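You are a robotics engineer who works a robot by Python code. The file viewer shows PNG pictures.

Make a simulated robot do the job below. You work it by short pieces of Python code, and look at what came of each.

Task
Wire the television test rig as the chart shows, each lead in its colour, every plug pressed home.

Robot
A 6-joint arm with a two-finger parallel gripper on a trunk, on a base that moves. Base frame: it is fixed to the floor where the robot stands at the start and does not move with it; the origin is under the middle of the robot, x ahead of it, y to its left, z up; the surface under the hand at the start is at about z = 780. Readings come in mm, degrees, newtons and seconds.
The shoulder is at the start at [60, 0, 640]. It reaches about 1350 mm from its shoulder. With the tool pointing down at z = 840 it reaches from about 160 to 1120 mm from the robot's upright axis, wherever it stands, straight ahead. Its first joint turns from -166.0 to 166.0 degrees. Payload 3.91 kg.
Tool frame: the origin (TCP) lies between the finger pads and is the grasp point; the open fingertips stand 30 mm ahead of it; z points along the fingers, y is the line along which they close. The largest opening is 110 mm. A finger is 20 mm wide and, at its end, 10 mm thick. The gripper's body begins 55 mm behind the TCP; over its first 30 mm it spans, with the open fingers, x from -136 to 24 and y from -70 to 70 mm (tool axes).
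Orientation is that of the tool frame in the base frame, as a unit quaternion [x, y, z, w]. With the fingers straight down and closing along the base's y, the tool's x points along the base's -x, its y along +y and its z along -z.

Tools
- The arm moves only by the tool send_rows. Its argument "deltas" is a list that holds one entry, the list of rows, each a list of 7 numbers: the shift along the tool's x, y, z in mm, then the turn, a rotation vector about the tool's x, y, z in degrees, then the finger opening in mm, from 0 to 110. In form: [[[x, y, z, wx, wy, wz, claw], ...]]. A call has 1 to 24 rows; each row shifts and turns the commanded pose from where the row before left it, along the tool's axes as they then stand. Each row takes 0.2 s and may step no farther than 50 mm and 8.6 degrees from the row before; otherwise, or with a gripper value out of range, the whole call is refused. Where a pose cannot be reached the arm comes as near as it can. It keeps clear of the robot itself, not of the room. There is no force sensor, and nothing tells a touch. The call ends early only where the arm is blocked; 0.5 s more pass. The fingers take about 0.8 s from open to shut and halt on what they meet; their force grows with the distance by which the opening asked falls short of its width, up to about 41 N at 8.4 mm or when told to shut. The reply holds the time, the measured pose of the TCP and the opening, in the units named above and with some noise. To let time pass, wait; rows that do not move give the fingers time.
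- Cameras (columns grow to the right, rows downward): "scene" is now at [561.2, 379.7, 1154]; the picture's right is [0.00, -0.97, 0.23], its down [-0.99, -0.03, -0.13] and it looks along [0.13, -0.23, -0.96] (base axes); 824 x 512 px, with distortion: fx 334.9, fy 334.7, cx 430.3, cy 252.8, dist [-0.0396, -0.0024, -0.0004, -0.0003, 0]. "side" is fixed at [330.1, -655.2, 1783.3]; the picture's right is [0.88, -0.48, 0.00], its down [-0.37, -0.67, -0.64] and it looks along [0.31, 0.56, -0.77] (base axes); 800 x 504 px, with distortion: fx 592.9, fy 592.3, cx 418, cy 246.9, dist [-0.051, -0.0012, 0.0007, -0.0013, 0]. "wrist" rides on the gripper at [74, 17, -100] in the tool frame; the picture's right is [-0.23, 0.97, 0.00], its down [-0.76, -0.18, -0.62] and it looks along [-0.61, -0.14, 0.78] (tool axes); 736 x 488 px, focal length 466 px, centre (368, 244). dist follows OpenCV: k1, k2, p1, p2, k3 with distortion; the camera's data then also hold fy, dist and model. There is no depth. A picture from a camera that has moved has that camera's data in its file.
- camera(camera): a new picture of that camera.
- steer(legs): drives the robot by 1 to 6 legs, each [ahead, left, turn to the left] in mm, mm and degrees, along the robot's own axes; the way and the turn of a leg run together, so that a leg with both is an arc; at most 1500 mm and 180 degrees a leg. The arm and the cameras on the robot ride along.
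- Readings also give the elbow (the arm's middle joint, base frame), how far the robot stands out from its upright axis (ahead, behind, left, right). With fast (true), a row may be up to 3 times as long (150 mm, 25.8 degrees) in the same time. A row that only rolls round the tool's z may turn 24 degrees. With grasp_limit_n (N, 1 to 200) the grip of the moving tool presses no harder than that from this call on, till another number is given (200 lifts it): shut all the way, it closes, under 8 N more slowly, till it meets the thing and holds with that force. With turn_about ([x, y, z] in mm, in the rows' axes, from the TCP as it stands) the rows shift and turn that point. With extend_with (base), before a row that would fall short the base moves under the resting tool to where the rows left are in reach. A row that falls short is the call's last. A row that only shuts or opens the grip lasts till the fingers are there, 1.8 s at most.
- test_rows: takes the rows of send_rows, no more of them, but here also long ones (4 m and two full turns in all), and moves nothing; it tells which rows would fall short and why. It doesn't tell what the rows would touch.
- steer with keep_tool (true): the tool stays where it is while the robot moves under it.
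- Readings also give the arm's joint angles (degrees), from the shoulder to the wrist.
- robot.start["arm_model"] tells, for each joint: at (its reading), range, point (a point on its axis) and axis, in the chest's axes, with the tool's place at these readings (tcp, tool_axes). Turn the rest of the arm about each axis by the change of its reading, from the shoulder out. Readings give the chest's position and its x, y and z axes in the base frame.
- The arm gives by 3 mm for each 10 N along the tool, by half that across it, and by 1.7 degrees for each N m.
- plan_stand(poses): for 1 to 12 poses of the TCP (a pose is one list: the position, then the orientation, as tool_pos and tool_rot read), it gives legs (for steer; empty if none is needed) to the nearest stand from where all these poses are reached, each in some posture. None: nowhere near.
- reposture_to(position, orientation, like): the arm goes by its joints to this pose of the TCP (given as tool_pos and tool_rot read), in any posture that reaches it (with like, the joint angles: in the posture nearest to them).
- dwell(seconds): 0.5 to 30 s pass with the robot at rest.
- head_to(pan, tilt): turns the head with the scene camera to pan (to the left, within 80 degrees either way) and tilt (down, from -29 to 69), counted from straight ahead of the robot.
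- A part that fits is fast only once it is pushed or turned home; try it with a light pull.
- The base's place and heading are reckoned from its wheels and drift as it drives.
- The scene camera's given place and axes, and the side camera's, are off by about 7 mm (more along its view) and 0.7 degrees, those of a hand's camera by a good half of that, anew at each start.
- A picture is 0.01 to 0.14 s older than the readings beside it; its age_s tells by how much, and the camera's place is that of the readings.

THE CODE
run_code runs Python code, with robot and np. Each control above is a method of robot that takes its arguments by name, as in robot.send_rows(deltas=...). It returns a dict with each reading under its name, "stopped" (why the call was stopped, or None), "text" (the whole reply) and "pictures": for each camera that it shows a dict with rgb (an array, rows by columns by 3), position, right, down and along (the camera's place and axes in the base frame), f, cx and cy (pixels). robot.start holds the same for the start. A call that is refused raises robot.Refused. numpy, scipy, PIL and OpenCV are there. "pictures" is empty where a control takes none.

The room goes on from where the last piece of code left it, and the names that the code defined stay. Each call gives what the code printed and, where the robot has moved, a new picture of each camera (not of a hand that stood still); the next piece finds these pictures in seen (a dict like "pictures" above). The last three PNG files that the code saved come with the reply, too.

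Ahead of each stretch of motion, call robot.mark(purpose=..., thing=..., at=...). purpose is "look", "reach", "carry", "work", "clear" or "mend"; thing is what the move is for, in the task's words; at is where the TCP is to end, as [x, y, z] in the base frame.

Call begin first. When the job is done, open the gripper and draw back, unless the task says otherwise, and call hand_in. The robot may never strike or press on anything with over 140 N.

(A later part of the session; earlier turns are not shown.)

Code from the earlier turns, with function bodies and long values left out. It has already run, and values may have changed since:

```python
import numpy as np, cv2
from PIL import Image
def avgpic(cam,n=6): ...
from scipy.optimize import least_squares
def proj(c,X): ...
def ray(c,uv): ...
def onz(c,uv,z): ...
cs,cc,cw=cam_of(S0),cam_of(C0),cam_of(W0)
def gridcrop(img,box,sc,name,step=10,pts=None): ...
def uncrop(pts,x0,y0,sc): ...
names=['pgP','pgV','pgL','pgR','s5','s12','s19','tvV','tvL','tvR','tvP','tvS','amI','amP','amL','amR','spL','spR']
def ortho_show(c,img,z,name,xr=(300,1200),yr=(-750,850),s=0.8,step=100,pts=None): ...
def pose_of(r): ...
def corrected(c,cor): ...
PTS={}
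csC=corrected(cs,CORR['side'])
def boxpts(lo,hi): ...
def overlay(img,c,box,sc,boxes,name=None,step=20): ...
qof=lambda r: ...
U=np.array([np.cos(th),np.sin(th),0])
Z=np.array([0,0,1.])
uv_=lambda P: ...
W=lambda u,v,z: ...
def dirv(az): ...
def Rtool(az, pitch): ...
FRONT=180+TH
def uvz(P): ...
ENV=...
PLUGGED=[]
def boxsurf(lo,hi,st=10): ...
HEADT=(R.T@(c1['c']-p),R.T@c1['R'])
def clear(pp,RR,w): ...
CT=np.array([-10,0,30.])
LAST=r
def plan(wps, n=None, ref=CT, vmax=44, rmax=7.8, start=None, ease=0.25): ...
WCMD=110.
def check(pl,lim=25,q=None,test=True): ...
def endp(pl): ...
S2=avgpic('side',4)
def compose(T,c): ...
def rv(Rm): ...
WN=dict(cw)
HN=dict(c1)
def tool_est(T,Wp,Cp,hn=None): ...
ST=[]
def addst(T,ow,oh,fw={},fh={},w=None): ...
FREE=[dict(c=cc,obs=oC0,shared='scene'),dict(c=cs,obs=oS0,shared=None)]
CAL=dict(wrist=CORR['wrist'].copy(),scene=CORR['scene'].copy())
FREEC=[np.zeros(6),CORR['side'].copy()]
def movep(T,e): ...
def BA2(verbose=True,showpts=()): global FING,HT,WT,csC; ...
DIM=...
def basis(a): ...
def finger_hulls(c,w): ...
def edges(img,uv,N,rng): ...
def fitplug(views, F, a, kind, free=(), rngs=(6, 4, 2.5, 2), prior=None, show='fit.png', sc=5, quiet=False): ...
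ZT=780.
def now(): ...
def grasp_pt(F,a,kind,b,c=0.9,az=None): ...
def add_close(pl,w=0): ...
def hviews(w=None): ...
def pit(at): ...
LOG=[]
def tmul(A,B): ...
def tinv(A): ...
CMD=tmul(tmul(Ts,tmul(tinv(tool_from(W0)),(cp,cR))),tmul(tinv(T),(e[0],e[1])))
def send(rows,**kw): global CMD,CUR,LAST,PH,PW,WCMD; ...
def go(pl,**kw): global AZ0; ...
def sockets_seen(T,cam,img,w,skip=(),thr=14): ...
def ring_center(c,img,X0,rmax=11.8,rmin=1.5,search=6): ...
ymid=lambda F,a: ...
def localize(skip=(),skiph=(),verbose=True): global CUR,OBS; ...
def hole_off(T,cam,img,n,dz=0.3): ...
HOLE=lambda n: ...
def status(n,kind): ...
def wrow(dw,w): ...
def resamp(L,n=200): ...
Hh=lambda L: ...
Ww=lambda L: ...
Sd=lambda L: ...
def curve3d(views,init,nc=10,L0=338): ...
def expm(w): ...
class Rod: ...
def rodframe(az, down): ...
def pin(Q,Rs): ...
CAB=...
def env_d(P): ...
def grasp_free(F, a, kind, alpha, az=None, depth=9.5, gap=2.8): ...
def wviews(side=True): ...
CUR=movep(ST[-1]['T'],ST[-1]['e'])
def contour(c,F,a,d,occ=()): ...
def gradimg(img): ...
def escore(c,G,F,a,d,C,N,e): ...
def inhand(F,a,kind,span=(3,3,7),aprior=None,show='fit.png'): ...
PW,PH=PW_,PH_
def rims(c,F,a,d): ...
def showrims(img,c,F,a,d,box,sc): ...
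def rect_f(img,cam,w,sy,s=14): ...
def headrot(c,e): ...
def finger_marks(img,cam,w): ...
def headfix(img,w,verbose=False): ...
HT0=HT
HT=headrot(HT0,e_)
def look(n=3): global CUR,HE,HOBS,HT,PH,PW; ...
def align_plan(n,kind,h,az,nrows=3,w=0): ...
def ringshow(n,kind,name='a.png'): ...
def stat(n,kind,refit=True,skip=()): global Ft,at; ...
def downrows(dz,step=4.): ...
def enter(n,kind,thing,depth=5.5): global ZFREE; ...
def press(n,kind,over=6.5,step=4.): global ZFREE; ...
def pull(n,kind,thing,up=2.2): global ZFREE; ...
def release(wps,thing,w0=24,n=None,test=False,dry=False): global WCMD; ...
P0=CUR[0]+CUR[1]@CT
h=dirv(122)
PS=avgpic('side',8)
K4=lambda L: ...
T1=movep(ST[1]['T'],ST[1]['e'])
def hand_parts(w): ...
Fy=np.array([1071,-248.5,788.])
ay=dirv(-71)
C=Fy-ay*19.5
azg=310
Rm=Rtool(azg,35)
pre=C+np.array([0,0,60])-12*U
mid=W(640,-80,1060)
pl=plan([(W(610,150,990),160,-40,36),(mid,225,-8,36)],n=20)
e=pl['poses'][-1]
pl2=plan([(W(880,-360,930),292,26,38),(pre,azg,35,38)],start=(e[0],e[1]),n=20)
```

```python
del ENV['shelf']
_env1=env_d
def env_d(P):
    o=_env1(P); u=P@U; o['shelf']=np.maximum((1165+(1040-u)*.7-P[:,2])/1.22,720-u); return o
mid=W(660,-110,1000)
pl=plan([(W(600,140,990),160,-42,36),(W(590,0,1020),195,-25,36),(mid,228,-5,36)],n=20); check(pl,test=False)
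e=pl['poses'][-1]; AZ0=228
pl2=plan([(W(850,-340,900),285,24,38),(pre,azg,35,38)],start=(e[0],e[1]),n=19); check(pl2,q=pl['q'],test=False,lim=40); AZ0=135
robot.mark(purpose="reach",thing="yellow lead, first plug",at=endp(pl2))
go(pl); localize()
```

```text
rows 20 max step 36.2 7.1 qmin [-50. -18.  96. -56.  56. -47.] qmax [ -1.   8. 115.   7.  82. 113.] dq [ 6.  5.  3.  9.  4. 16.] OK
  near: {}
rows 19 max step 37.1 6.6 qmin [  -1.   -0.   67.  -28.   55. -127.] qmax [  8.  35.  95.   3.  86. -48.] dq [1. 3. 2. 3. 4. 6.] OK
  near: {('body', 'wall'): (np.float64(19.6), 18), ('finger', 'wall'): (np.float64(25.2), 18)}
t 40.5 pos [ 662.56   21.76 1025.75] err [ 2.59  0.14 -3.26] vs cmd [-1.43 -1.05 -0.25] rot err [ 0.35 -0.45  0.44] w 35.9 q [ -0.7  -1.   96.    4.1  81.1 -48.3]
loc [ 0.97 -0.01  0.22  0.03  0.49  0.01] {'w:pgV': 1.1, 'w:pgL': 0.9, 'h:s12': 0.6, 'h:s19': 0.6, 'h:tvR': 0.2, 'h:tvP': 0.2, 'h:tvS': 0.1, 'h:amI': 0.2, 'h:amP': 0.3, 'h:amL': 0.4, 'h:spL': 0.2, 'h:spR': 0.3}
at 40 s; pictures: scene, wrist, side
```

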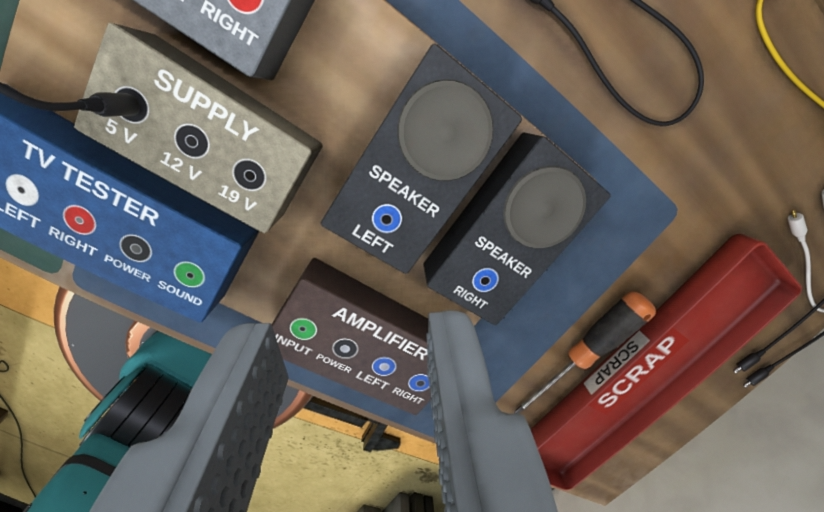

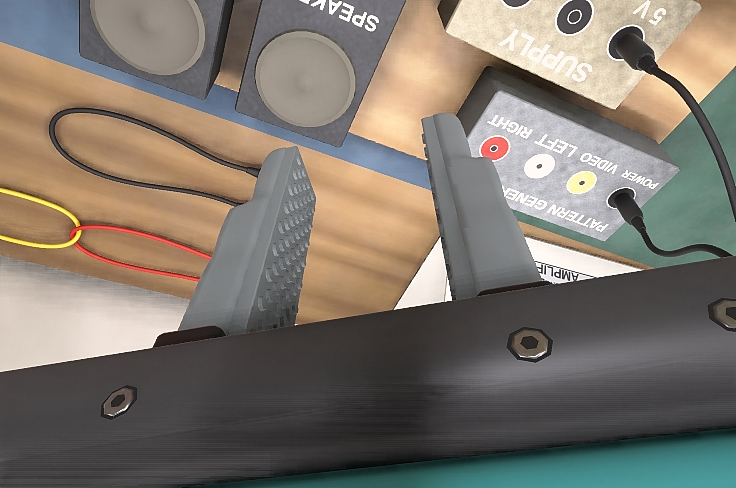

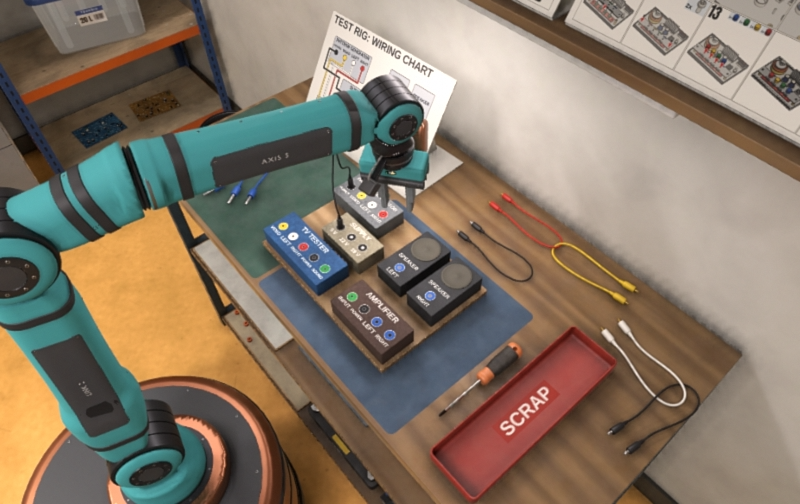

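```python
def BA2(verbose=False):
    global FING,WT,HT,HT0,csC
    allobs=[s['obs'][k] for s in ST for k in('wrist','scene')]+[f['obs'] for f in FREE]
    pn=sorted({n for o in allobs for n in o}); pn=[n for n in pn if sum(n in o for o in allobs)>=2 and n in PTS]
    ns=len(ST); o0=30+8*ns
    x0=np.r_[CAL['wrist'],CAL['scene'],FREEC[0],FREEC[1],FING,835.6,0,0,np.concatenate([np.r_[s.get('e',np.zeros(6)),s.get('h',np.zeros(2))] for s in ST]),np.concatenate([PTS[n] for n in pn])]
    def res(x,det=False):
        P=dict(zip(pn,x[o0:].reshape(-1,3))); hx,dw,zt=x[24:27]; dd=[]
        sg=np.array([4,4,7,.5,.5,.5]); out=[x[:6]/sg/.7,x[6:12]/sg,x[12:18]/np.array([1.2,1.2,1.2,.25,.25,.25]),x[18:24]/sg,[(hx-10)/.5,dw/.6,(zt-30)/.4,x[28]/.002,x[29]/.002]]
        out.append([(P[n][2]-x[27]-x[28]*(P[n][0]-600)-x[29]*(P[n][1]-70))/.1 for n in names if n in P])
        def ob(c,o,tag,w=.25):
            nn=[n for n in o if n in P]
            if nn:
                r=proj(c,[P[n] for n in nn])-np.array([o[n] for n in nn]); out.append((r/np.array([w if n in names else 1. for n in nn])[:,None]).ravel()); dd.append((tag,round(np.sqrt((r**2).mean()),2),nn[np.abs(r).max(1).argmax()],np.abs(r).max().round(1)))
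        wt=corrected(WN,x[:6]); ht=corrected(HN,x[6:12])
        ob(corrected(corrected(cc,x[6:12]),x[12:18]),FREE[0]['obs'],'C0',.2); ob(corrected(cs,x[18:24]),FREE[1]['obs'],'S',.2)
        for j,s in enumerate(ST):
            e=x[30+8*j:38+8*j]; out.append(e/np.array([.8,.8,.8,.2,.2,.2,.15,.1])); T=movep(s['T'],e[:6]); dd.append(('st',j,e)); ct=dict(wrist=wt,scene=headrot(ht,e[6:]))
            for k in ct:
                ob(compose(T,ct[k]),s['obs'][k],(j,k),s.get('sig',.3 if j==0 else .5))
                if s['fing'][k]:
                    r=proj(ct[k],[[sx*hx,sy*(s['w']/2+dw),zt] for sx,sy in s['fing'][k]])-np.array(list(s['fing'][k].values())); out.append(r.ravel()/.8); dd.append((j,k,'fing',r.ravel().round(1)))
        return dd if det else np.concatenate([np.ravel(o) for o in out])
    o=least_squares(res,x0,loss='soft_l1',f_scale=2.5); x=o.x
    CAL['wrist'],CAL['scene'],FREEC[0],FREEC[1]=x[:24].reshape(4,6).copy(); FING=x[24:27].copy()
    for j,s in enumerate(ST): s['e']=x[30+8*j:36+8*j].copy(); s['h']=x[36+8*j:38+8*j].copy()
    PTS.update(dict(zip(pn,x[o0:].reshape(-1,3).copy())))
    WT=corrected(WN,CAL['wrist']); HT0=corrected(HN,CAL['scene']); HT=headrot(HT0,ST[-1]['h']); csC=corrected(cs,FREEC[1])
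    print('wrist',x[:6],'head',x[6:12],'side',x[18:24]); print('fing',FING,'plane',x[27].round(2),x[28:30]*1000,'cost',round(o.cost,1))
    if verbose:
        for d in res(x,True): print(*d)
def addstation(skip=()):
    global CUR
    w=LAST['width']; ow=sockets_seen(CUR,WT,PW['rgb'],w,skip=skip); oh=sockets_seen(CUR,HT,PH['rgb'],w,skip=skip)
    f=lambda o,cam,t:{k:v[0] for k,v in o.items() if v[1]<t and np.linalg.norm(proj(compose(CUR,cam),PTS[k])[0]-v[0])<2}
    addst(OBS[0],f(ow,WT,55),f(oh,HT,40),{},HOBS,w); ST[-1]['sig']=.3
    BA2(); CUR=movep(ST[-1]['T'],ST[-1]['e']); print(ST[-1]['e'],ST[-1]['h'],HE)
addstation()
FREELOG=[i for i in range(len(LOG)) if i in(0,1,6,7,8,9,13,14)]
for q_,a,b_,c_ in LOG: print(q_,b_[0]-a[0],rv(b_[1]@a[1].T))
```

```text
wrist [ 1.75  4.84  6.78  0.12 -0.4   0.09] head [ 3.79 -4.06 -3.24 -0.09 -0.02  0.34] side [ 0.14  0.25 -4.81  0.    0.11  0.22]
fing [ 9.51  0.71 29.69] plane 835.53 [-0.23  0.51] cost 47.5
[ 0.24 -0.31  0.31 -0.03  0.16  0.05] [0.11 0.01] [ 0.24 -0.02]
[-20.2 -18.2 135.4 -37.3  10.6  41.3] [-1.26 -1.56  1.5 ] [-0.11  0.03  0.11]
[-19.8 -17.9 137.  -52.7   7.6  57. ] [-1.55 -2.27  2.25] [ 0.33 -0.02  0.27]
[-19.8 -17.5 137.5 -60.2   6.7  64.5] [-1.94 -2.73  4.8 ] [ 0.54 -0.29  0.29]
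[-20.  -17.1 138.2 -71.9   6.5  76.3] [-1.77 -2.1   6.63] [ 0.42 -0.62  0.27]
[-19.9 -17.1 138.3 -74.5   6.4  78.9] [-1.97 -2.76  8.46] [ 0.49 -0.82  0.29]
[-20.1 -17.  137.9 -65.3   7.2  69.7] [-1.15 -2.38  0.95] [0.   0.06 0.04]
[-20.2 -17.  137.9 -65.2   7.3  69.6] [-1.15 -2.34 -0.33] [-0.04  0.04  0.06]
[-17.4 -26.  126.8  -5.6  37.2   8.4] [-1.19 -1.67  0.6 ] [ 0.27 -0.09  0.12]
[-43.9   4.5 111.4 -37.7  74.5 113. ] [-1.35  0.63  2.27] [ 0.17 -0.   -0.2 ]
[-41.1   5.1 115.1 -39.8  68.4 111.6] [-2.23  0.23  3.63] [-0.14  0.24  0.03]
[-42.3  12.6 109.3 -65.9  86.5 123.6] [-2.6   0.18  3.77] [-0.04  0.14  0.04]
[-42.3  13.2 109.8 -66.2  86.1 124.6] [-2.33 -0.3   5.09] [-0.12 -0.05  0.03]
[-42.4  13.7 110.2 -66.7  86.2 125.6] [-2.49  0.72  9.09] [-0.59 -0.54 -0.01]
[-42.3  13.4 110.  -66.   85.9 125. ] [-2.03  0.54  1.07] [-0.03  0.12 -0.04]
[-50.5   7.7 107.4 -56.   79.8 114.2] [-1.94 -1.05  1.78] [-0.01 -0.05 -0.29]
[ -0.7  -1.   96.    4.1  81.1 -48.3] [-1.43 -1.05 -0.25] [ 0.15 -0.34 -0.03]
at 40 s; pictures: none, as the robot has not moved
```

```python
COFF=np.array([-1.6,-.8,1.4])
def nominal(): return CMD[0]+COFF,CMD[1]
pl=plan([(W(850,-340,900),285,24,38),(pre,azg,35,38)],start=nominal(),n=19); check(pl,test=False)
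go(pl)
ay=dirv(-71)
Fy,ay,d=fitplug(wviews(),Fy,ay,'rca',free=('lp','r','l1','r2','l2','r3','r4','l3'),rngs=(10,7,4,3,2.5,2)); print(uv_(Fy),np.degrees(np.arctan2(ay[1],ay[0])))
```

```text
rows 19 max step 36.9 6.5 qmin [  -1.   -0.   67.  -28.   55. -127.] qmax [  8.  35.  95.   4.  85. -49.] dq [1. 3. 2. 3. 4. 6.] OK
  near: {('body', 'wall'): (np.float64(19.6), 18)}
head fix doubtful [ 0.25 -0.16] 1.450000000000006
t 45.4 pos [1046.04 -226.08  872.51] err [-1.09 -0.41  1.2 ] vs cmd [-2.69 -1.21  2.6 ] rot err [-0.06 -0.06 -0.12] w 36.9 q [   8.5   34.    67.1  -28.    54.3 -126.8]
fit F [1070.81 -250.29  785.8 ] axis [ 0.29 -0.95  0.11] n [90, 107] med res px 0.38 {'lp': np.float64(6.58), 'r': np.float64(6.65), 'l1': np.float64(20.42), 'r2': np.float64(4.92), 'l2': np.float64(24.5), 'r3': np.float64(4.1), 'r4': np.float64(2.45), 'l3': np.float64(36.93)}
[ 994.43 -469.45  785.8 ] -72.83946923721105
at 45 s; pictures: scene, wrist, side, fit.png
```

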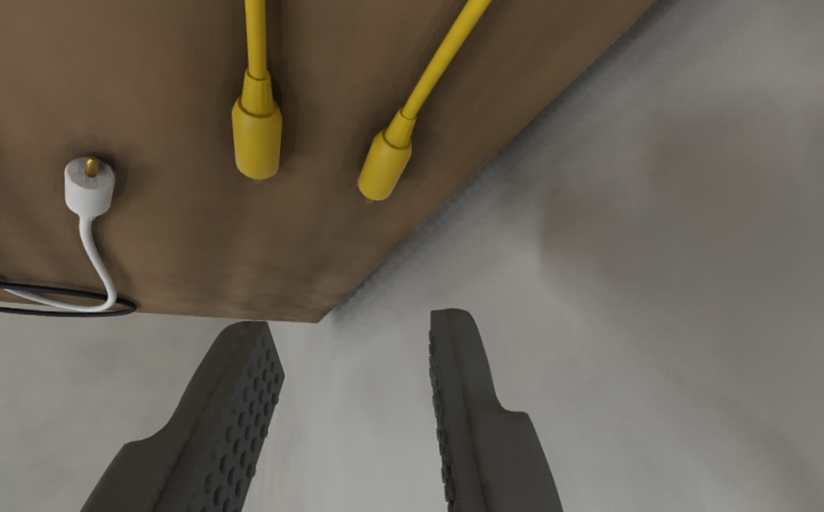

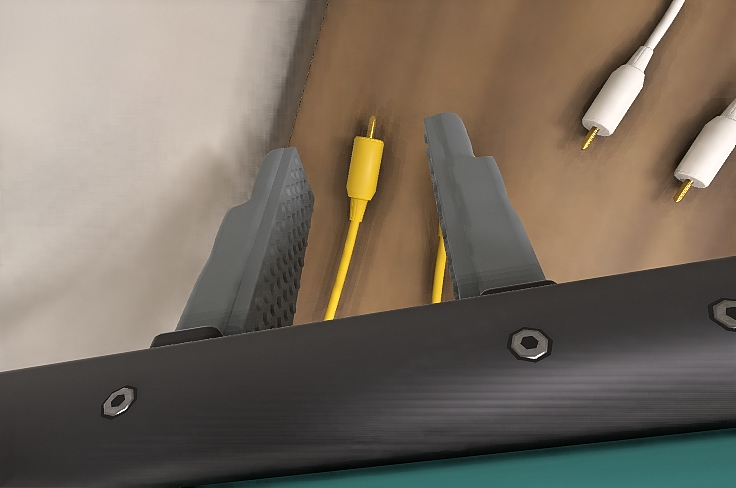

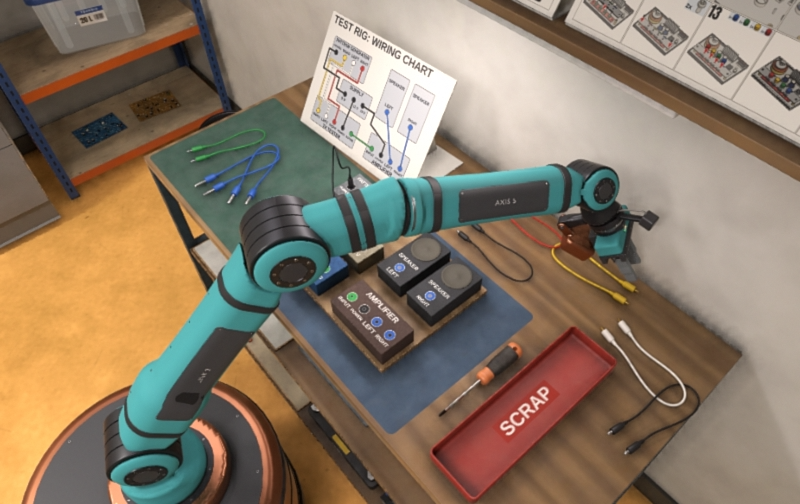

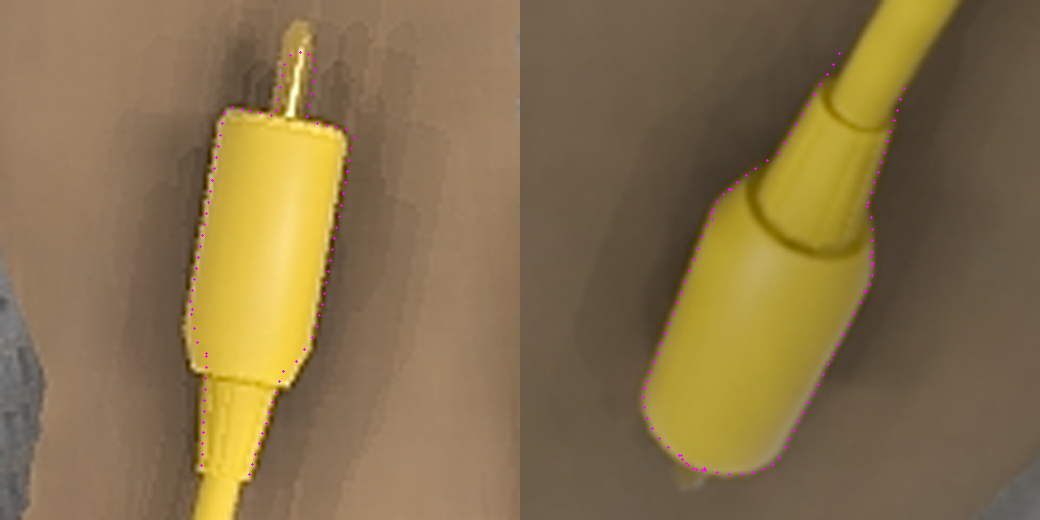

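```python
def look(n=3):
    global PW,PH,CUR,HT,HE,HOBS
    PW=avgpic('wrist',n); PH=avgpic('scene',n); CUR=tool_est(pose_of(LAST),PW,PH)
    LOG.append((qof(LAST),CMD,CUR,pose_of(LAST)))
    try:
        he,HOBS,dw=headfix(PH['rgb'],LAST['width'])
        if np.abs(he).max()>.5 or abs(dw-.95)>1: print('head fix doubtful',he,dw)
        else: HE=he
    except Exception as ex: print(ex)
    HT=headrot(HT0,HE)
HE=headfix(PH['rgb'],LAST['width'],True)[0]; HT=headrot(HT0,HE)
DIM['rca'].update(rp=1.6,lp=10.,r=7.,l1=21.,r2=5.5,l2=25.5,r3=4.1,r4=2.8,l3=36.)
Fy,ay,d=fitplug(wviews(),Fy,dirv(-73),'rca',free=('r','l1','r2','l2','r3','r4','l3'),rngs=(4,3,2.5,2,2)); print(uv_(Fy),np.degrees(np.arctan2(ay[1],ay[0])))
Fw1,aw1,d=fitplug(wviews(),[993,-295,787],dirv(88),'rca',free=('lp','r','l1','r2','l2','r3','r4','l3'),rngs=(10,7,4,3,2.5,2),show='fit2.png')
print('table edge',uvz(onz(compose(CUR,WT),[(326,5),(291,146)],780)),uvz(onz(compose(CUR,HT),[(320,321),(650,8)],780)))
```

```text
{1: [2.29, 30.52, 159.39], -1: [0.61, 30.52, 153.64]} head play [ 0.25 -0.16]
fit F [1071.13 -249.15  786.72] axis [ 0.34 -0.94 -0.03] n [98, 110] med res px 0.21 {'r': np.float64(6.48), 'l1': np.float64(21.61), 'r2': np.float64(5.22), 'l2': np.float64(25.47), 'r3': np.float64(3.88), 'r4': np.float64(2.65), 'l3': np.float64(36.89)}
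[ 994.98 -468.39  786.72] -70.19373384863775
fit F [ 991.28 -297.08  787.98] axis [0.06 0.99 0.1 ] n [109, 74] med res px 0.36 {'lp': np.float64(9.75), 'r': np.float64(6.44), 'l1': np.float64(22.08), 'r2': np.float64(5.12), 'l2': np.float64(25.62), 'r3': np.float64(4.06), 'r4': np.float64(2.77), 'l3': np.float64(36.01)}
table edge [[1031.78 -520.76  780.  ]
 [1029.99 -456.66  780.  ]] [[1032.46 -696.53  780.  ]
 [1032.06 -380.54  780.  ]]
at 45 s; pictures: fit.png, fit2.png
```

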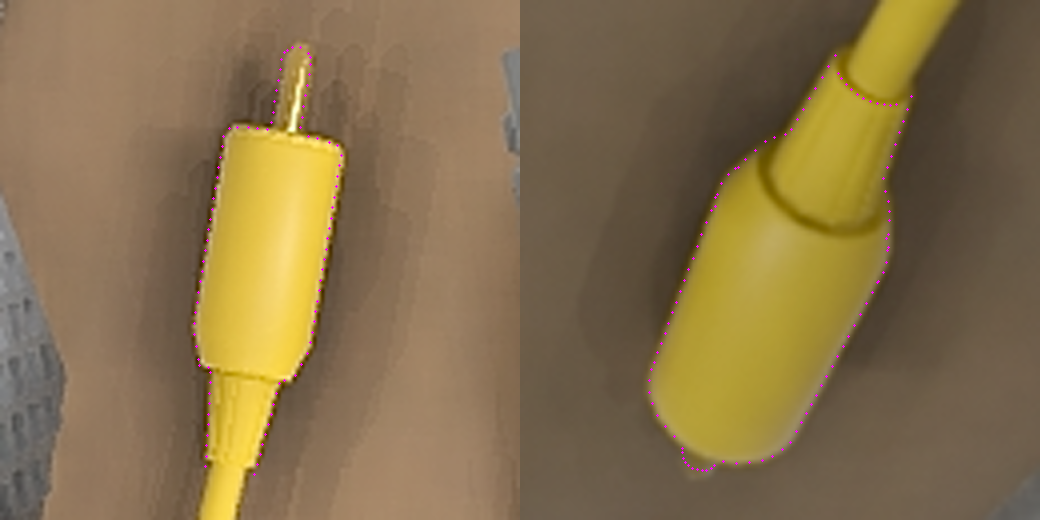

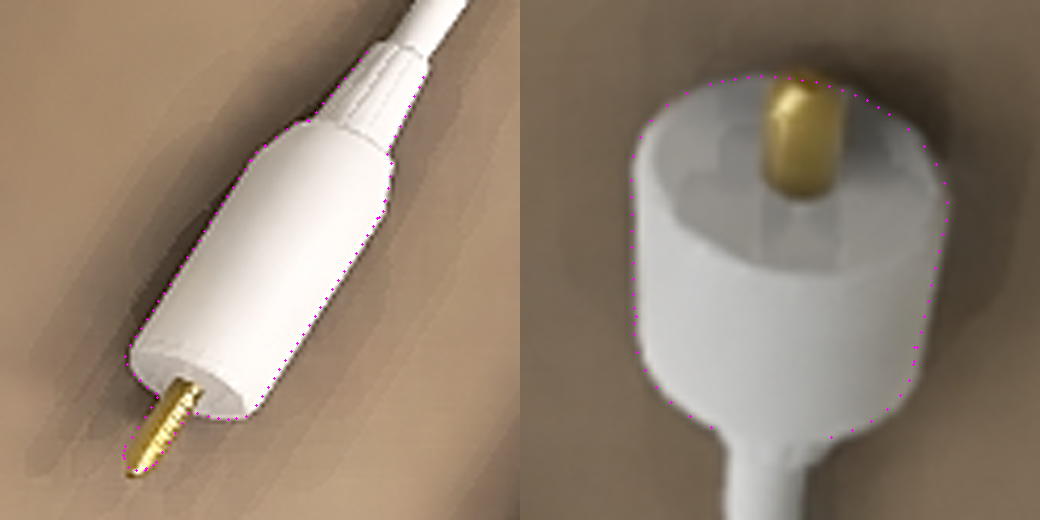

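```python
DIM['rca'].update(rp=1.6,lp=10.2,r=6.5,l1=21.7,r2=5.2,l2=25.6,r3=4.,r4=2.7,l3=36.3)
Fy,ay,d=fitplug(wviews(),Fy,ay,'rca',rngs=(2.5,2),show=None)
def grasp_pt(F,a,kind,b,c=0.6,az=None,gap=3.2):
    az=np.degrees(np.arctan2(a[1],a[0])) if az is None else az
    az=AZ0+((az-AZ0+180)%360-180); m=20*np.cos(np.radians(b))+gap
    C=F-a*(m-2.3)-2.3*dirv(az); zt=C[2]=(F-a*12)[2]-DIM[kind]['r']+c
    s_,c_=np.sin(np.radians(90-b)),np.cos(np.radians(90-b)); pt=np.array([s_,0,c_]); nt=np.array([c_,0,-s_])
    return C,az,CT+pt*m+nt*(DIM[kind]['r']-c),pt
C,az,Ft0,at0=grasp_pt(Fy,ay,'rca',35,az=314,c=0.0); print(uv_(C))
pl=add_close(plan([(C+np.array([0,0,22]),az,35,34),(C,az,35,33)],n=7)); check(pl,test=False)
robot.mark(purpose="reach",thing="yellow lead, first plug",at=endp(pl))
go(pl); Ft,at=inhand(Ft0,at0,'rca'); print(Ft0)
```

```text
fit F [1071.1  -249.24  786.91] axis [ 0.33 -0.94 -0.  ] n [96, 112] med res px 0.26 {}
[ 991.54 -449.38  780.43]
rows 8 max step 12.0 1.5 qmin [   8.   35.   67.  -28.   48. -130.] qmax [   9.   36.   70.  -27.   54. -127.] dq [0. 0. 1. 0. 1. 1.] OK
  near: {('finger', 'table'): (np.float64(0.4), 6), ('head', 'table'): (np.float64(11.5), 6), ('body', 'wall'): (np.float64(11.9), 4), ('finger', 'wall'): (np.float64(16.1), 3)}
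t 47.7 pos [1059.07 -224.56  810.32] err [ 1.56  0.24 -0.42] vs cmd [-1.06 -1.06  2.19] rot err [ 0.19 -0.07  0.04] w 10.8 q [   8.7   35.8   70.5  -27.7   47.7 -128.6]
grid [10.86  0.   36.54] 56.5 1.54 refined [10.97 -0.02 36.56] 56.5 yaw 0.3
[ 9.77  0.   35.91]
at 48 s; pictures: scene, wrist, side, fit.png
```

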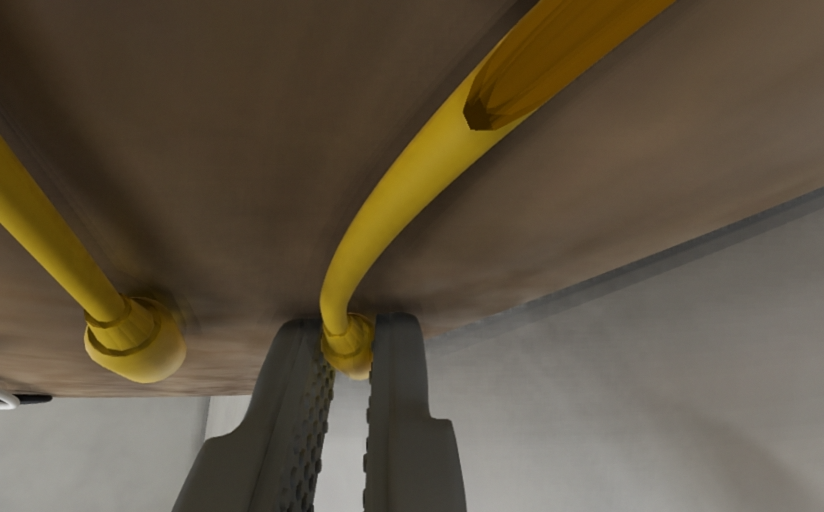

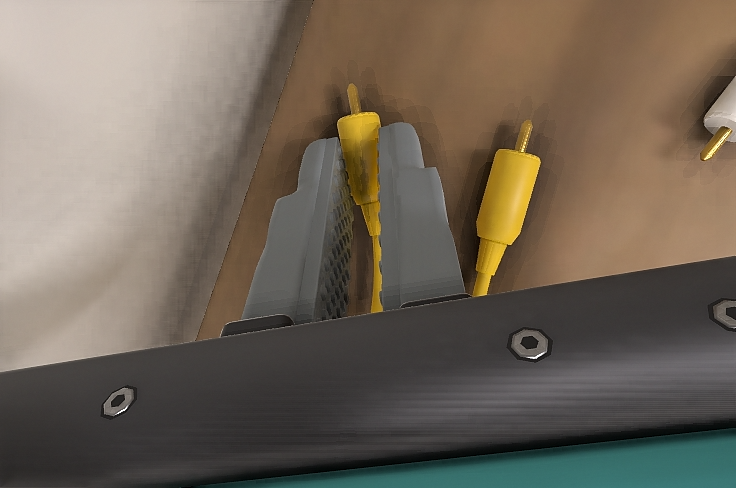

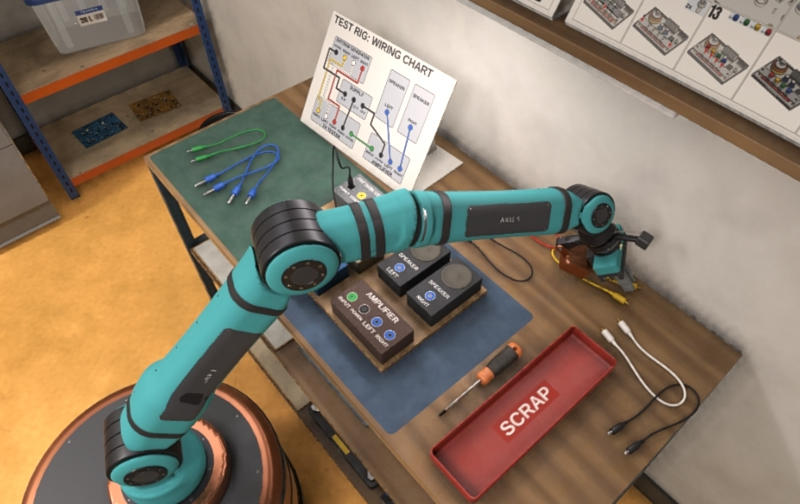

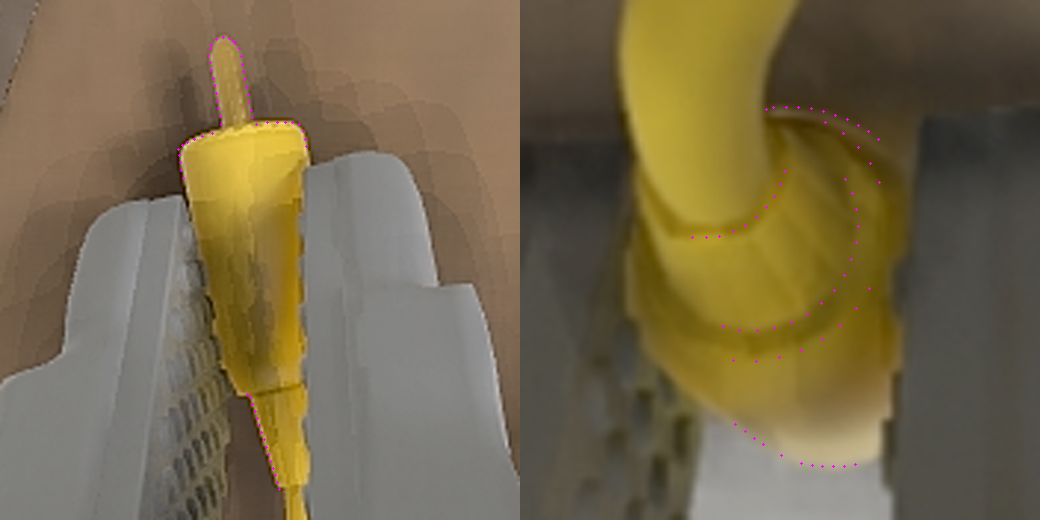

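```python
P0=CUR[0]+CUR[1]@Ft
pl=plan([(W(965,-450,830),305,15,0),(W(930,-395,885),291,-25,0),(W(895,-330,935),283,-52,0)],ref=Ft,n=20); check(pl,test=False)
```

```text
rows 20 max step 15.5 6.1 qmin [   9.   36.   38.  -27.   49. -133.] qmax [  19.   47.   70.   47.  114. -111.] dq [1. 2. 4. 6. 7. 3.] OK
  near: {('finger', 'table'): (np.float64(1.9), 0), ('body', 'wall'): (np.float64(11.2), 0), ('head', 'table'): (np.float64(14.2), 0), ('flange', 'wall'): (np.float64(22.5), 10)}
at 48 s; pictures: none, as the robot has not moved
```

```python
pl=plan([(W(965,-450,830),303,15,0),(W(930,-395,885),285,-25,0),(W(895,-330,935),270,-52,0)],ref=Ft,n=21); check(pl,test=False)
robot.mark(purpose="carry",thing="yellow lead, lifted out of the red one",at=endp(pl))
go(pl)
```

```text
rows 21 max step 14.8 6.1 qmin [   9.   36.   41.  -27.   49. -131.] qmax [  20.   45.   70.   49.  107. -106.] dq [1. 2. 4. 5. 7. 3.] OK
  near: {('finger', 'table'): (np.float64(1.8), 0), ('body', 'wall'): (np.float64(11.1), 0), ('head', 'table'): (np.float64(14.0), 0), ('flange', 'wall'): (np.float64(24.4), 9)}
t 52.3 pos [ 943.71 -155.24  966.84] err [-0.6   1.63  0.68] vs cmd [-1.92  0.4   2.76] rot err [ 0.25  0.15 -0.05] w 10.8 q [  19.8   35.8   58.7   49.6  102.5 -106.1]
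at 53 s; pictures: scene, wrist, side
```

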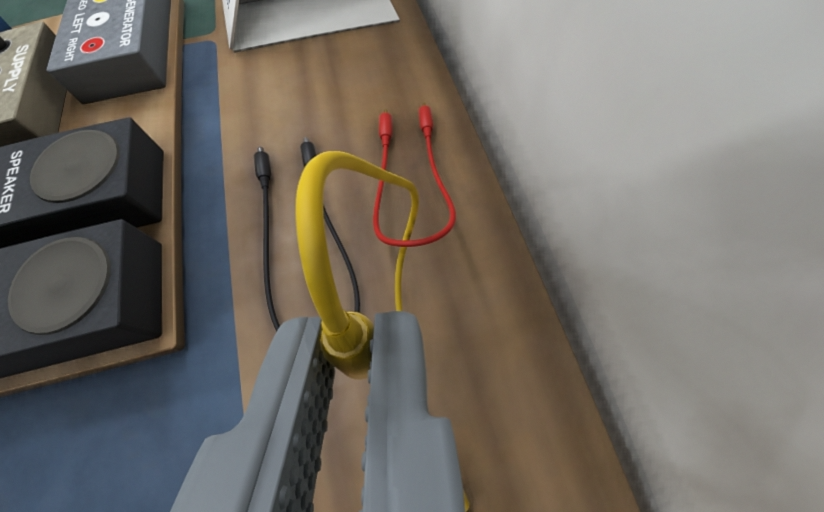

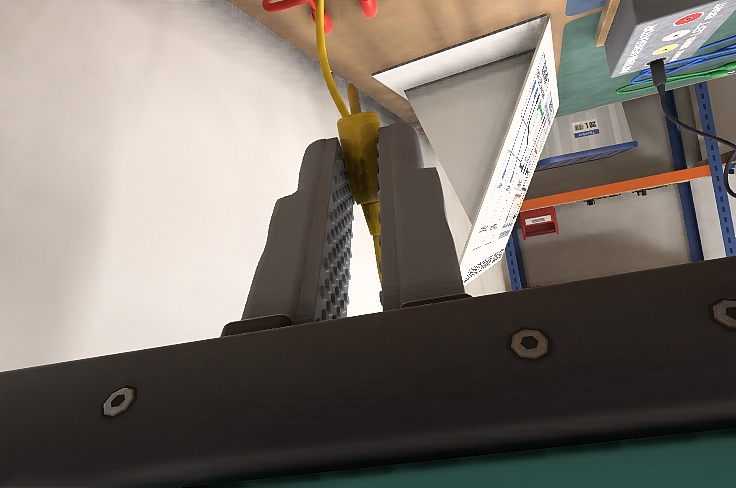

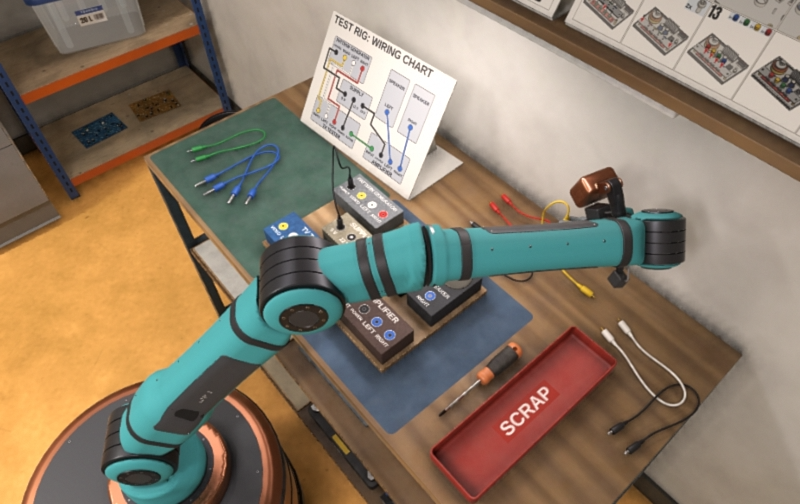

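```python
pl=plan([(W(885,-260,1020),262,-55,0),(W(830,-215,1105),250,-56,0)],ref=Ft,n=12,start=nominal()); check(pl,test=False,lim=45)
robot.mark(purpose="carry",thing="yellow lead, lifted out of the red one",at=endp(pl))
go(pl)
```

```text
rows 12 max step 24.7 2.6 qmin [  16.   17.   58.   50.   88. -106.] qmax [ 20.  36.  72.  56. 102. -87.] dq [1. 3. 2. 1. 2. 2.] OK
  near: {('bracket', 'shelf'): (np.float64(17.0), 11), ('head', 'shelf'): (np.float64(21.5), 11), ('flange', 'shelf'): (np.float64(44.5), 11)}
t 55.5 pos [ 846.86  -58.94 1135.92] err [-1.49 -0.21  1.38] vs cmd [-3.09 -1.01  2.78] rot err [ 0.03 -0.   -0.12] w 10.8 q [ 16.7  16.1  72.9  56.   87.7 -87.5]
at 58 s; pictures: scene, wrist, side
```

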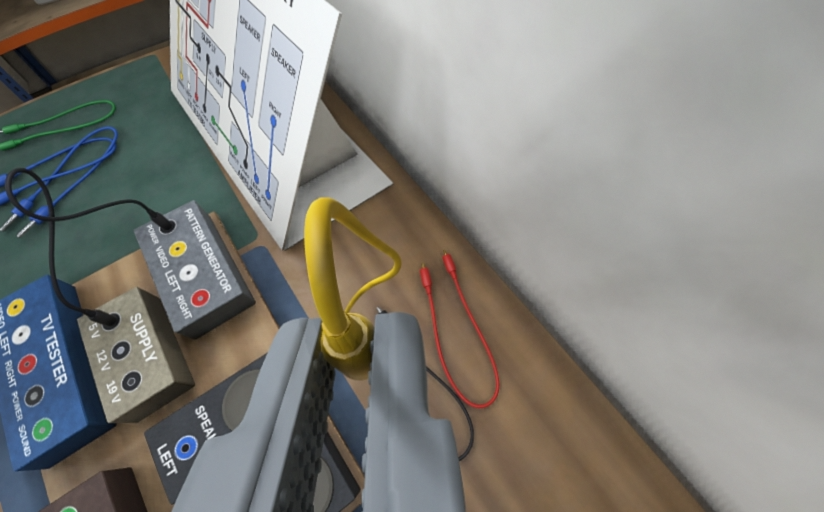

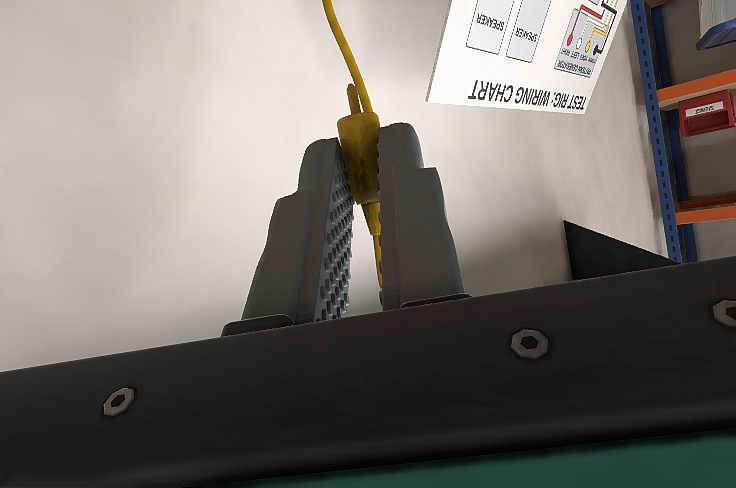

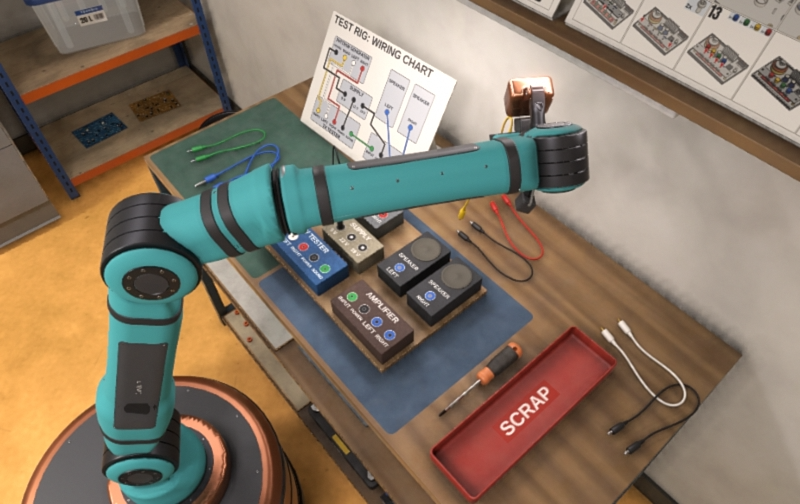

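```python
localize(); PS=avgpic('side',5)
gridcrop(PS['rgb'],(440,100,560,240),6,'a.png',10)
d=ray(csC,(461,214))[0]
for z in (840,860,880,900,920): X=csC['c']+d*(z-csC['c'][2])/d[2]; print(uv_(X),proj(compose(CUR,HT),X))
print(uv_(CUR[0]+CUR[1]@Ft))
hC=compose(CUR,HT)
```

```text
loc [0. 0. 0. 0. 0. 0.] {}
[ 834.44 -109.92  840.  ] [[345.91 314.13]]
[ 820.68 -122.65  860.  ] [[337.5  326.11]]
[ 806.93 -135.38  880.  ] [[327.74 340.01]]
[ 793.17 -148.1   900.  ] [[316.29 356.33]]
[ 779.42 -160.83  920.  ] [[302.69 375.74]]
[ 828.54 -214.91 1106.39]
at 64 s; pictures: a.png
```

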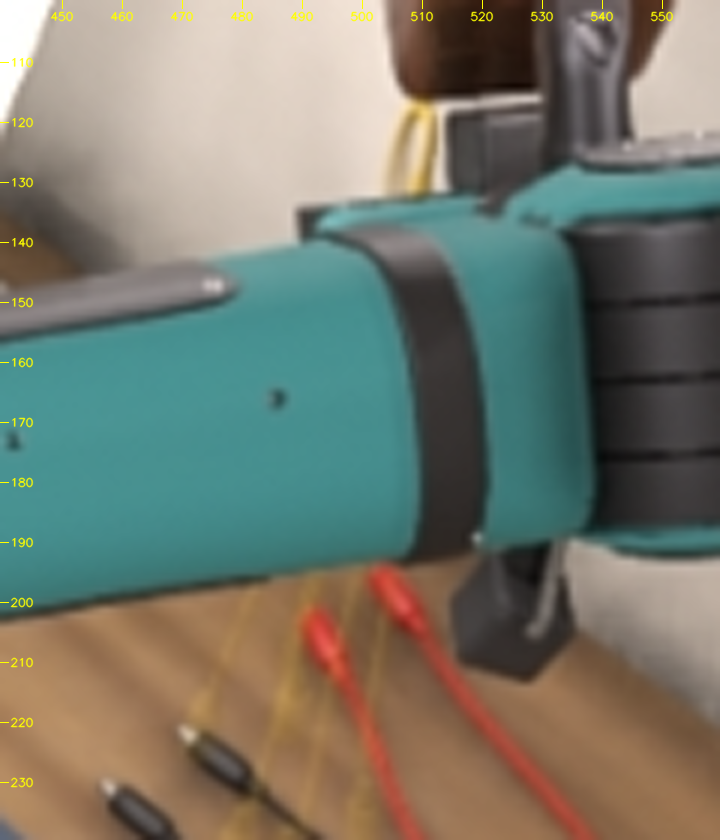

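```python
def colmask(img,col):
    h=cv2.cvtColor(img,cv2.COLOR_RGB2HSV).astype(int)
    return dict(yellow=(h[...,0]>19)&(h[...,0]<32)&(h[...,1]>150)&(h[...,2]>130),red=((h[...,0]<5)|(h[...,0]>172))&(h[...,1]>160)&(h[...,2]>120),white=(h[...,1]<45)&(h[...,2]>205),
      green=(h[...,0]>50)&(h[...,0]<75)&(h[...,1]>120)&(h[...,2]>90),blue=(h[...,0]>105)&(h[...,0]<120)&(h[...,1]>130)&(h[...,2]>130))[col]
ims=[]
for i in range(12):
    P=robot.camera(camera='side')['pictures']['side']; m=colmask(P['rgb'],'yellow')[193:290,440:540]; ys,xs=np.nonzero(m)
    if len(ys): k=ys>=ys.max()-3; print((xs[k].mean()+440).round(1),ys.max()+193,end=' | ')
    ims.append(cv2.resize(P['rgb'][180:270,440:540],None,fx=2.4,fy=2.4,interpolation=cv2.INTER_CUBIC))
Image.fromarray(np.vstack([np.hstack(ims[:6]),np.hstack(ims[6:])])).save('a.png')
```

```text
479.3 249 | 495.0 237 | 484.6 227 | 475.3 241 | 483.6 248 | 495.2 232 | 488.0 227 | 477.0 239 | 478.2 248 | 491.0 239 | 493.9 227 | 481.7 235 |
at 72 s; pictures: a.png
```

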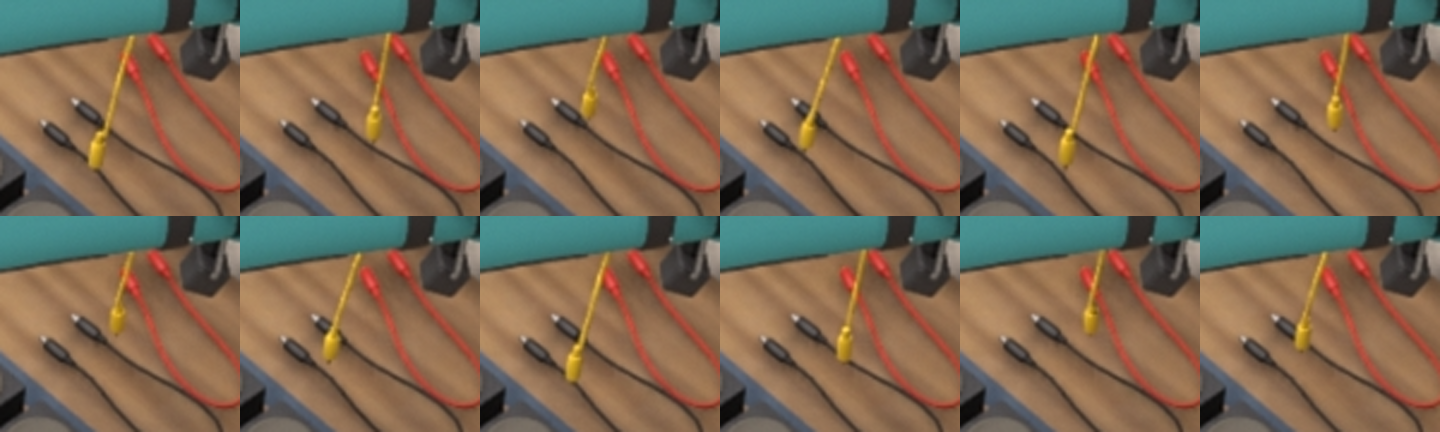

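```python
d=ray(csC,(485,237))[0]
for z in (820,840,860): X=csC['c']+d*(z-csC['c'][2])/d[2]; print(uv_(X))
pl=plan([(W(720,-225,1135),232,-56,0),(W(492,-215,1128),FRONT,-56,0)],ref=Ft,n=20,start=nominal()); check(pl,test=False,lim=45)
robot.mark(purpose="carry",thing="yellow lead to the TV tester's VIDEO socket",at=endp(pl))
send(pl['rows']); AZ0=pl['az']; look(1); print(LAST['t'],CUR[0]-pl['poses'][-1][0])
```

```text
[ 840.12 -180.15  820.  ]
[ 826.53 -191.16  840.  ]
[ 812.94 -202.17  860.  ]
rows 20 max step 23.4 4.0 qmin [ 17. -27.  73.  42.  54. -87.] qmax [ 28.  16. 113.  56.  87. -53.] dq [1. 3. 3. 2. 3. 3.] OK
  near: {('bracket', 'shelf'): (np.float64(18.0), 0), ('head', 'shelf'): (np.float64(22.4), 0)}
77.0 [-1.   -1.    0.06]
at 78 s; pictures: scene, wrist, side
```

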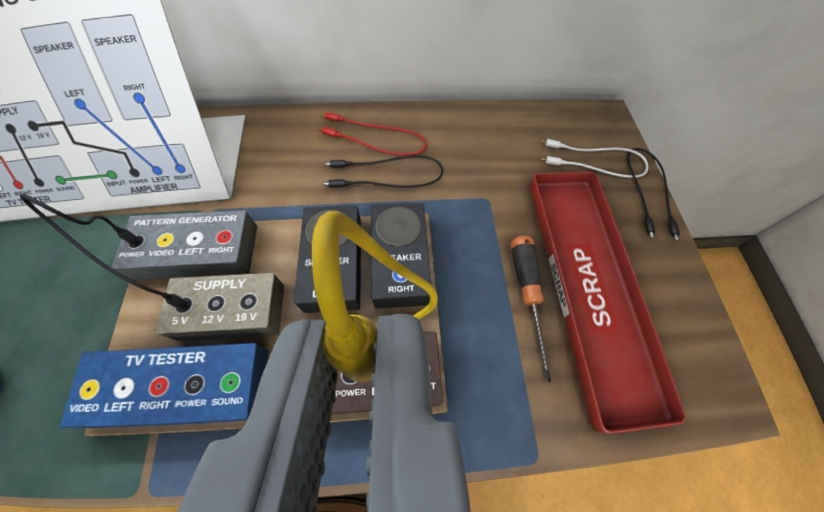

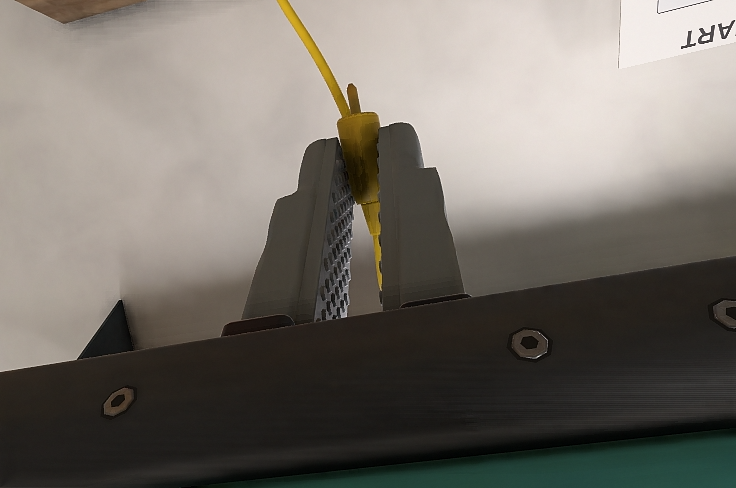

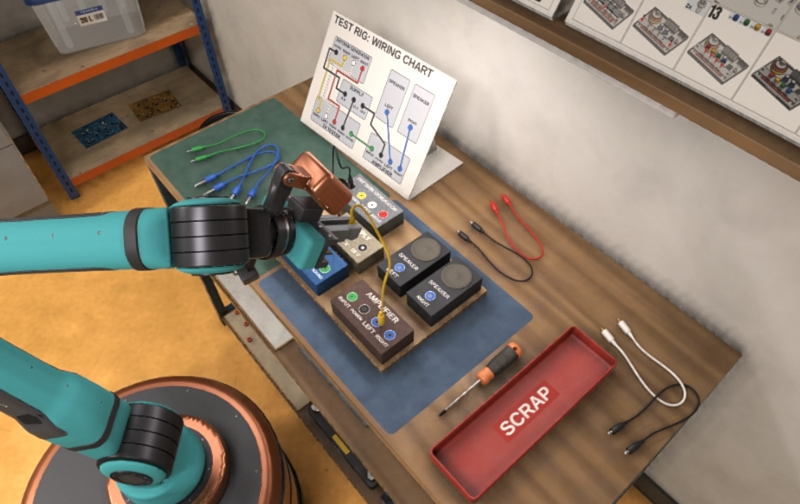

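```python
ims=[]
for i in range(3):
    P=robot.camera(camera='side')['pictures']['side']; ims.append(gridcrop(P['rgb'],(345,270,425,350),5,None,10))
Image.fromarray(np.hstack(ims)).save('a.png')
print(uvz(onz(csC,[(381,326)],835.5)),uvz(onz(csC,[(381,326)],850)))
```

```text
[[ 524.79 -215.45  835.5 ]] [[ 519.58 -223.03  850.  ]]
at 83 s; pictures: a.png
```

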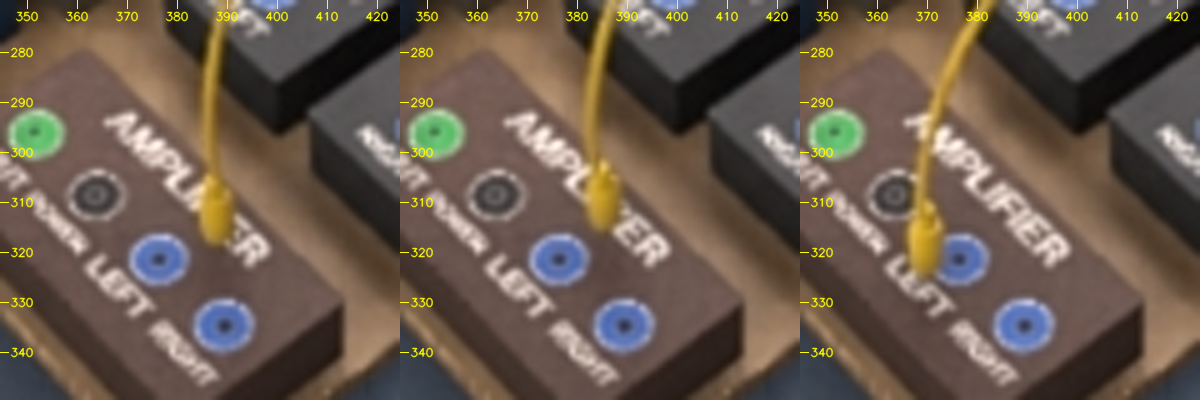

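```python
hov=HOLE('tvV')+Z*(10.2+7)
pl=plan([(W(503,-195,1100),FRONT,-56,0),(W(509,-120,1075),FRONT,-56,0),(W(515,-40,1028),FRONT,-56,0),(W(520,38,962),FRONT,-56,0),(W(524,100,893),FRONT,-56,0),(hov,FRONT,pit(at),0)],ref=Ft,n=22,start=nominal()); check(pl,test=False)
robot.mark(purpose="carry",thing="yellow lead to the TV tester's VIDEO socket",at=endp(pl))
go(pl); Ft,at=inhand(Ft,at,'rca',span=(1.5,1.2,4.5)); localize(skip=['tvV']); er=status('tvV','rca'); ringshow('tvV','rca')
```

```text
rows 22 max step 27.0 0.2 qmin [-39. -33. 114. -66.  24. -53.] qmax [ 28. -25. 141.  41.  53.  80.] dq [ 5.  1.  2.  9.  3. 11.] OK
  near: {('finger', 'tv'): (np.float64(21.8), 21)}
t 88.2 pos [464.98 225.73 884.47] err [1.42 1.14 2.31] vs cmd [-0.18  0.34  3.71] rot err [ 0.07 -0.17 -0.11] w 10.7 q [-38.9 -24.9 141.1 -66.7  24.3  80.2]
grid [11.2  -0.02 36.2 ] 57.0 1.64 refined [11.22 -0.06 36.27] 56.6 yaw -0.2
loc [ 0.33  0.58 -0.92 -0.04  0.01 -0.03] {'w:tvL': 0.1, 'w:tvR': 0.5, 'h:pgV': 0.0, 'h:pgL': 0.0, 'h:pgR': 0.0, 'h:s12': 0.1, 'h:s19': 0.1, 'h:tvL': 0.1, 'h:tvR': 0.4, 'h:tvP': 0.1, 'h:tvS': 0.2}
tip-hole uvz [1.78 1.17 8.41] face [ 1.78  1.21 18.61] lean deg [ 0.02 -0.25]
at 88 s; pictures: scene, wrist, side, fit.png, a.png
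```

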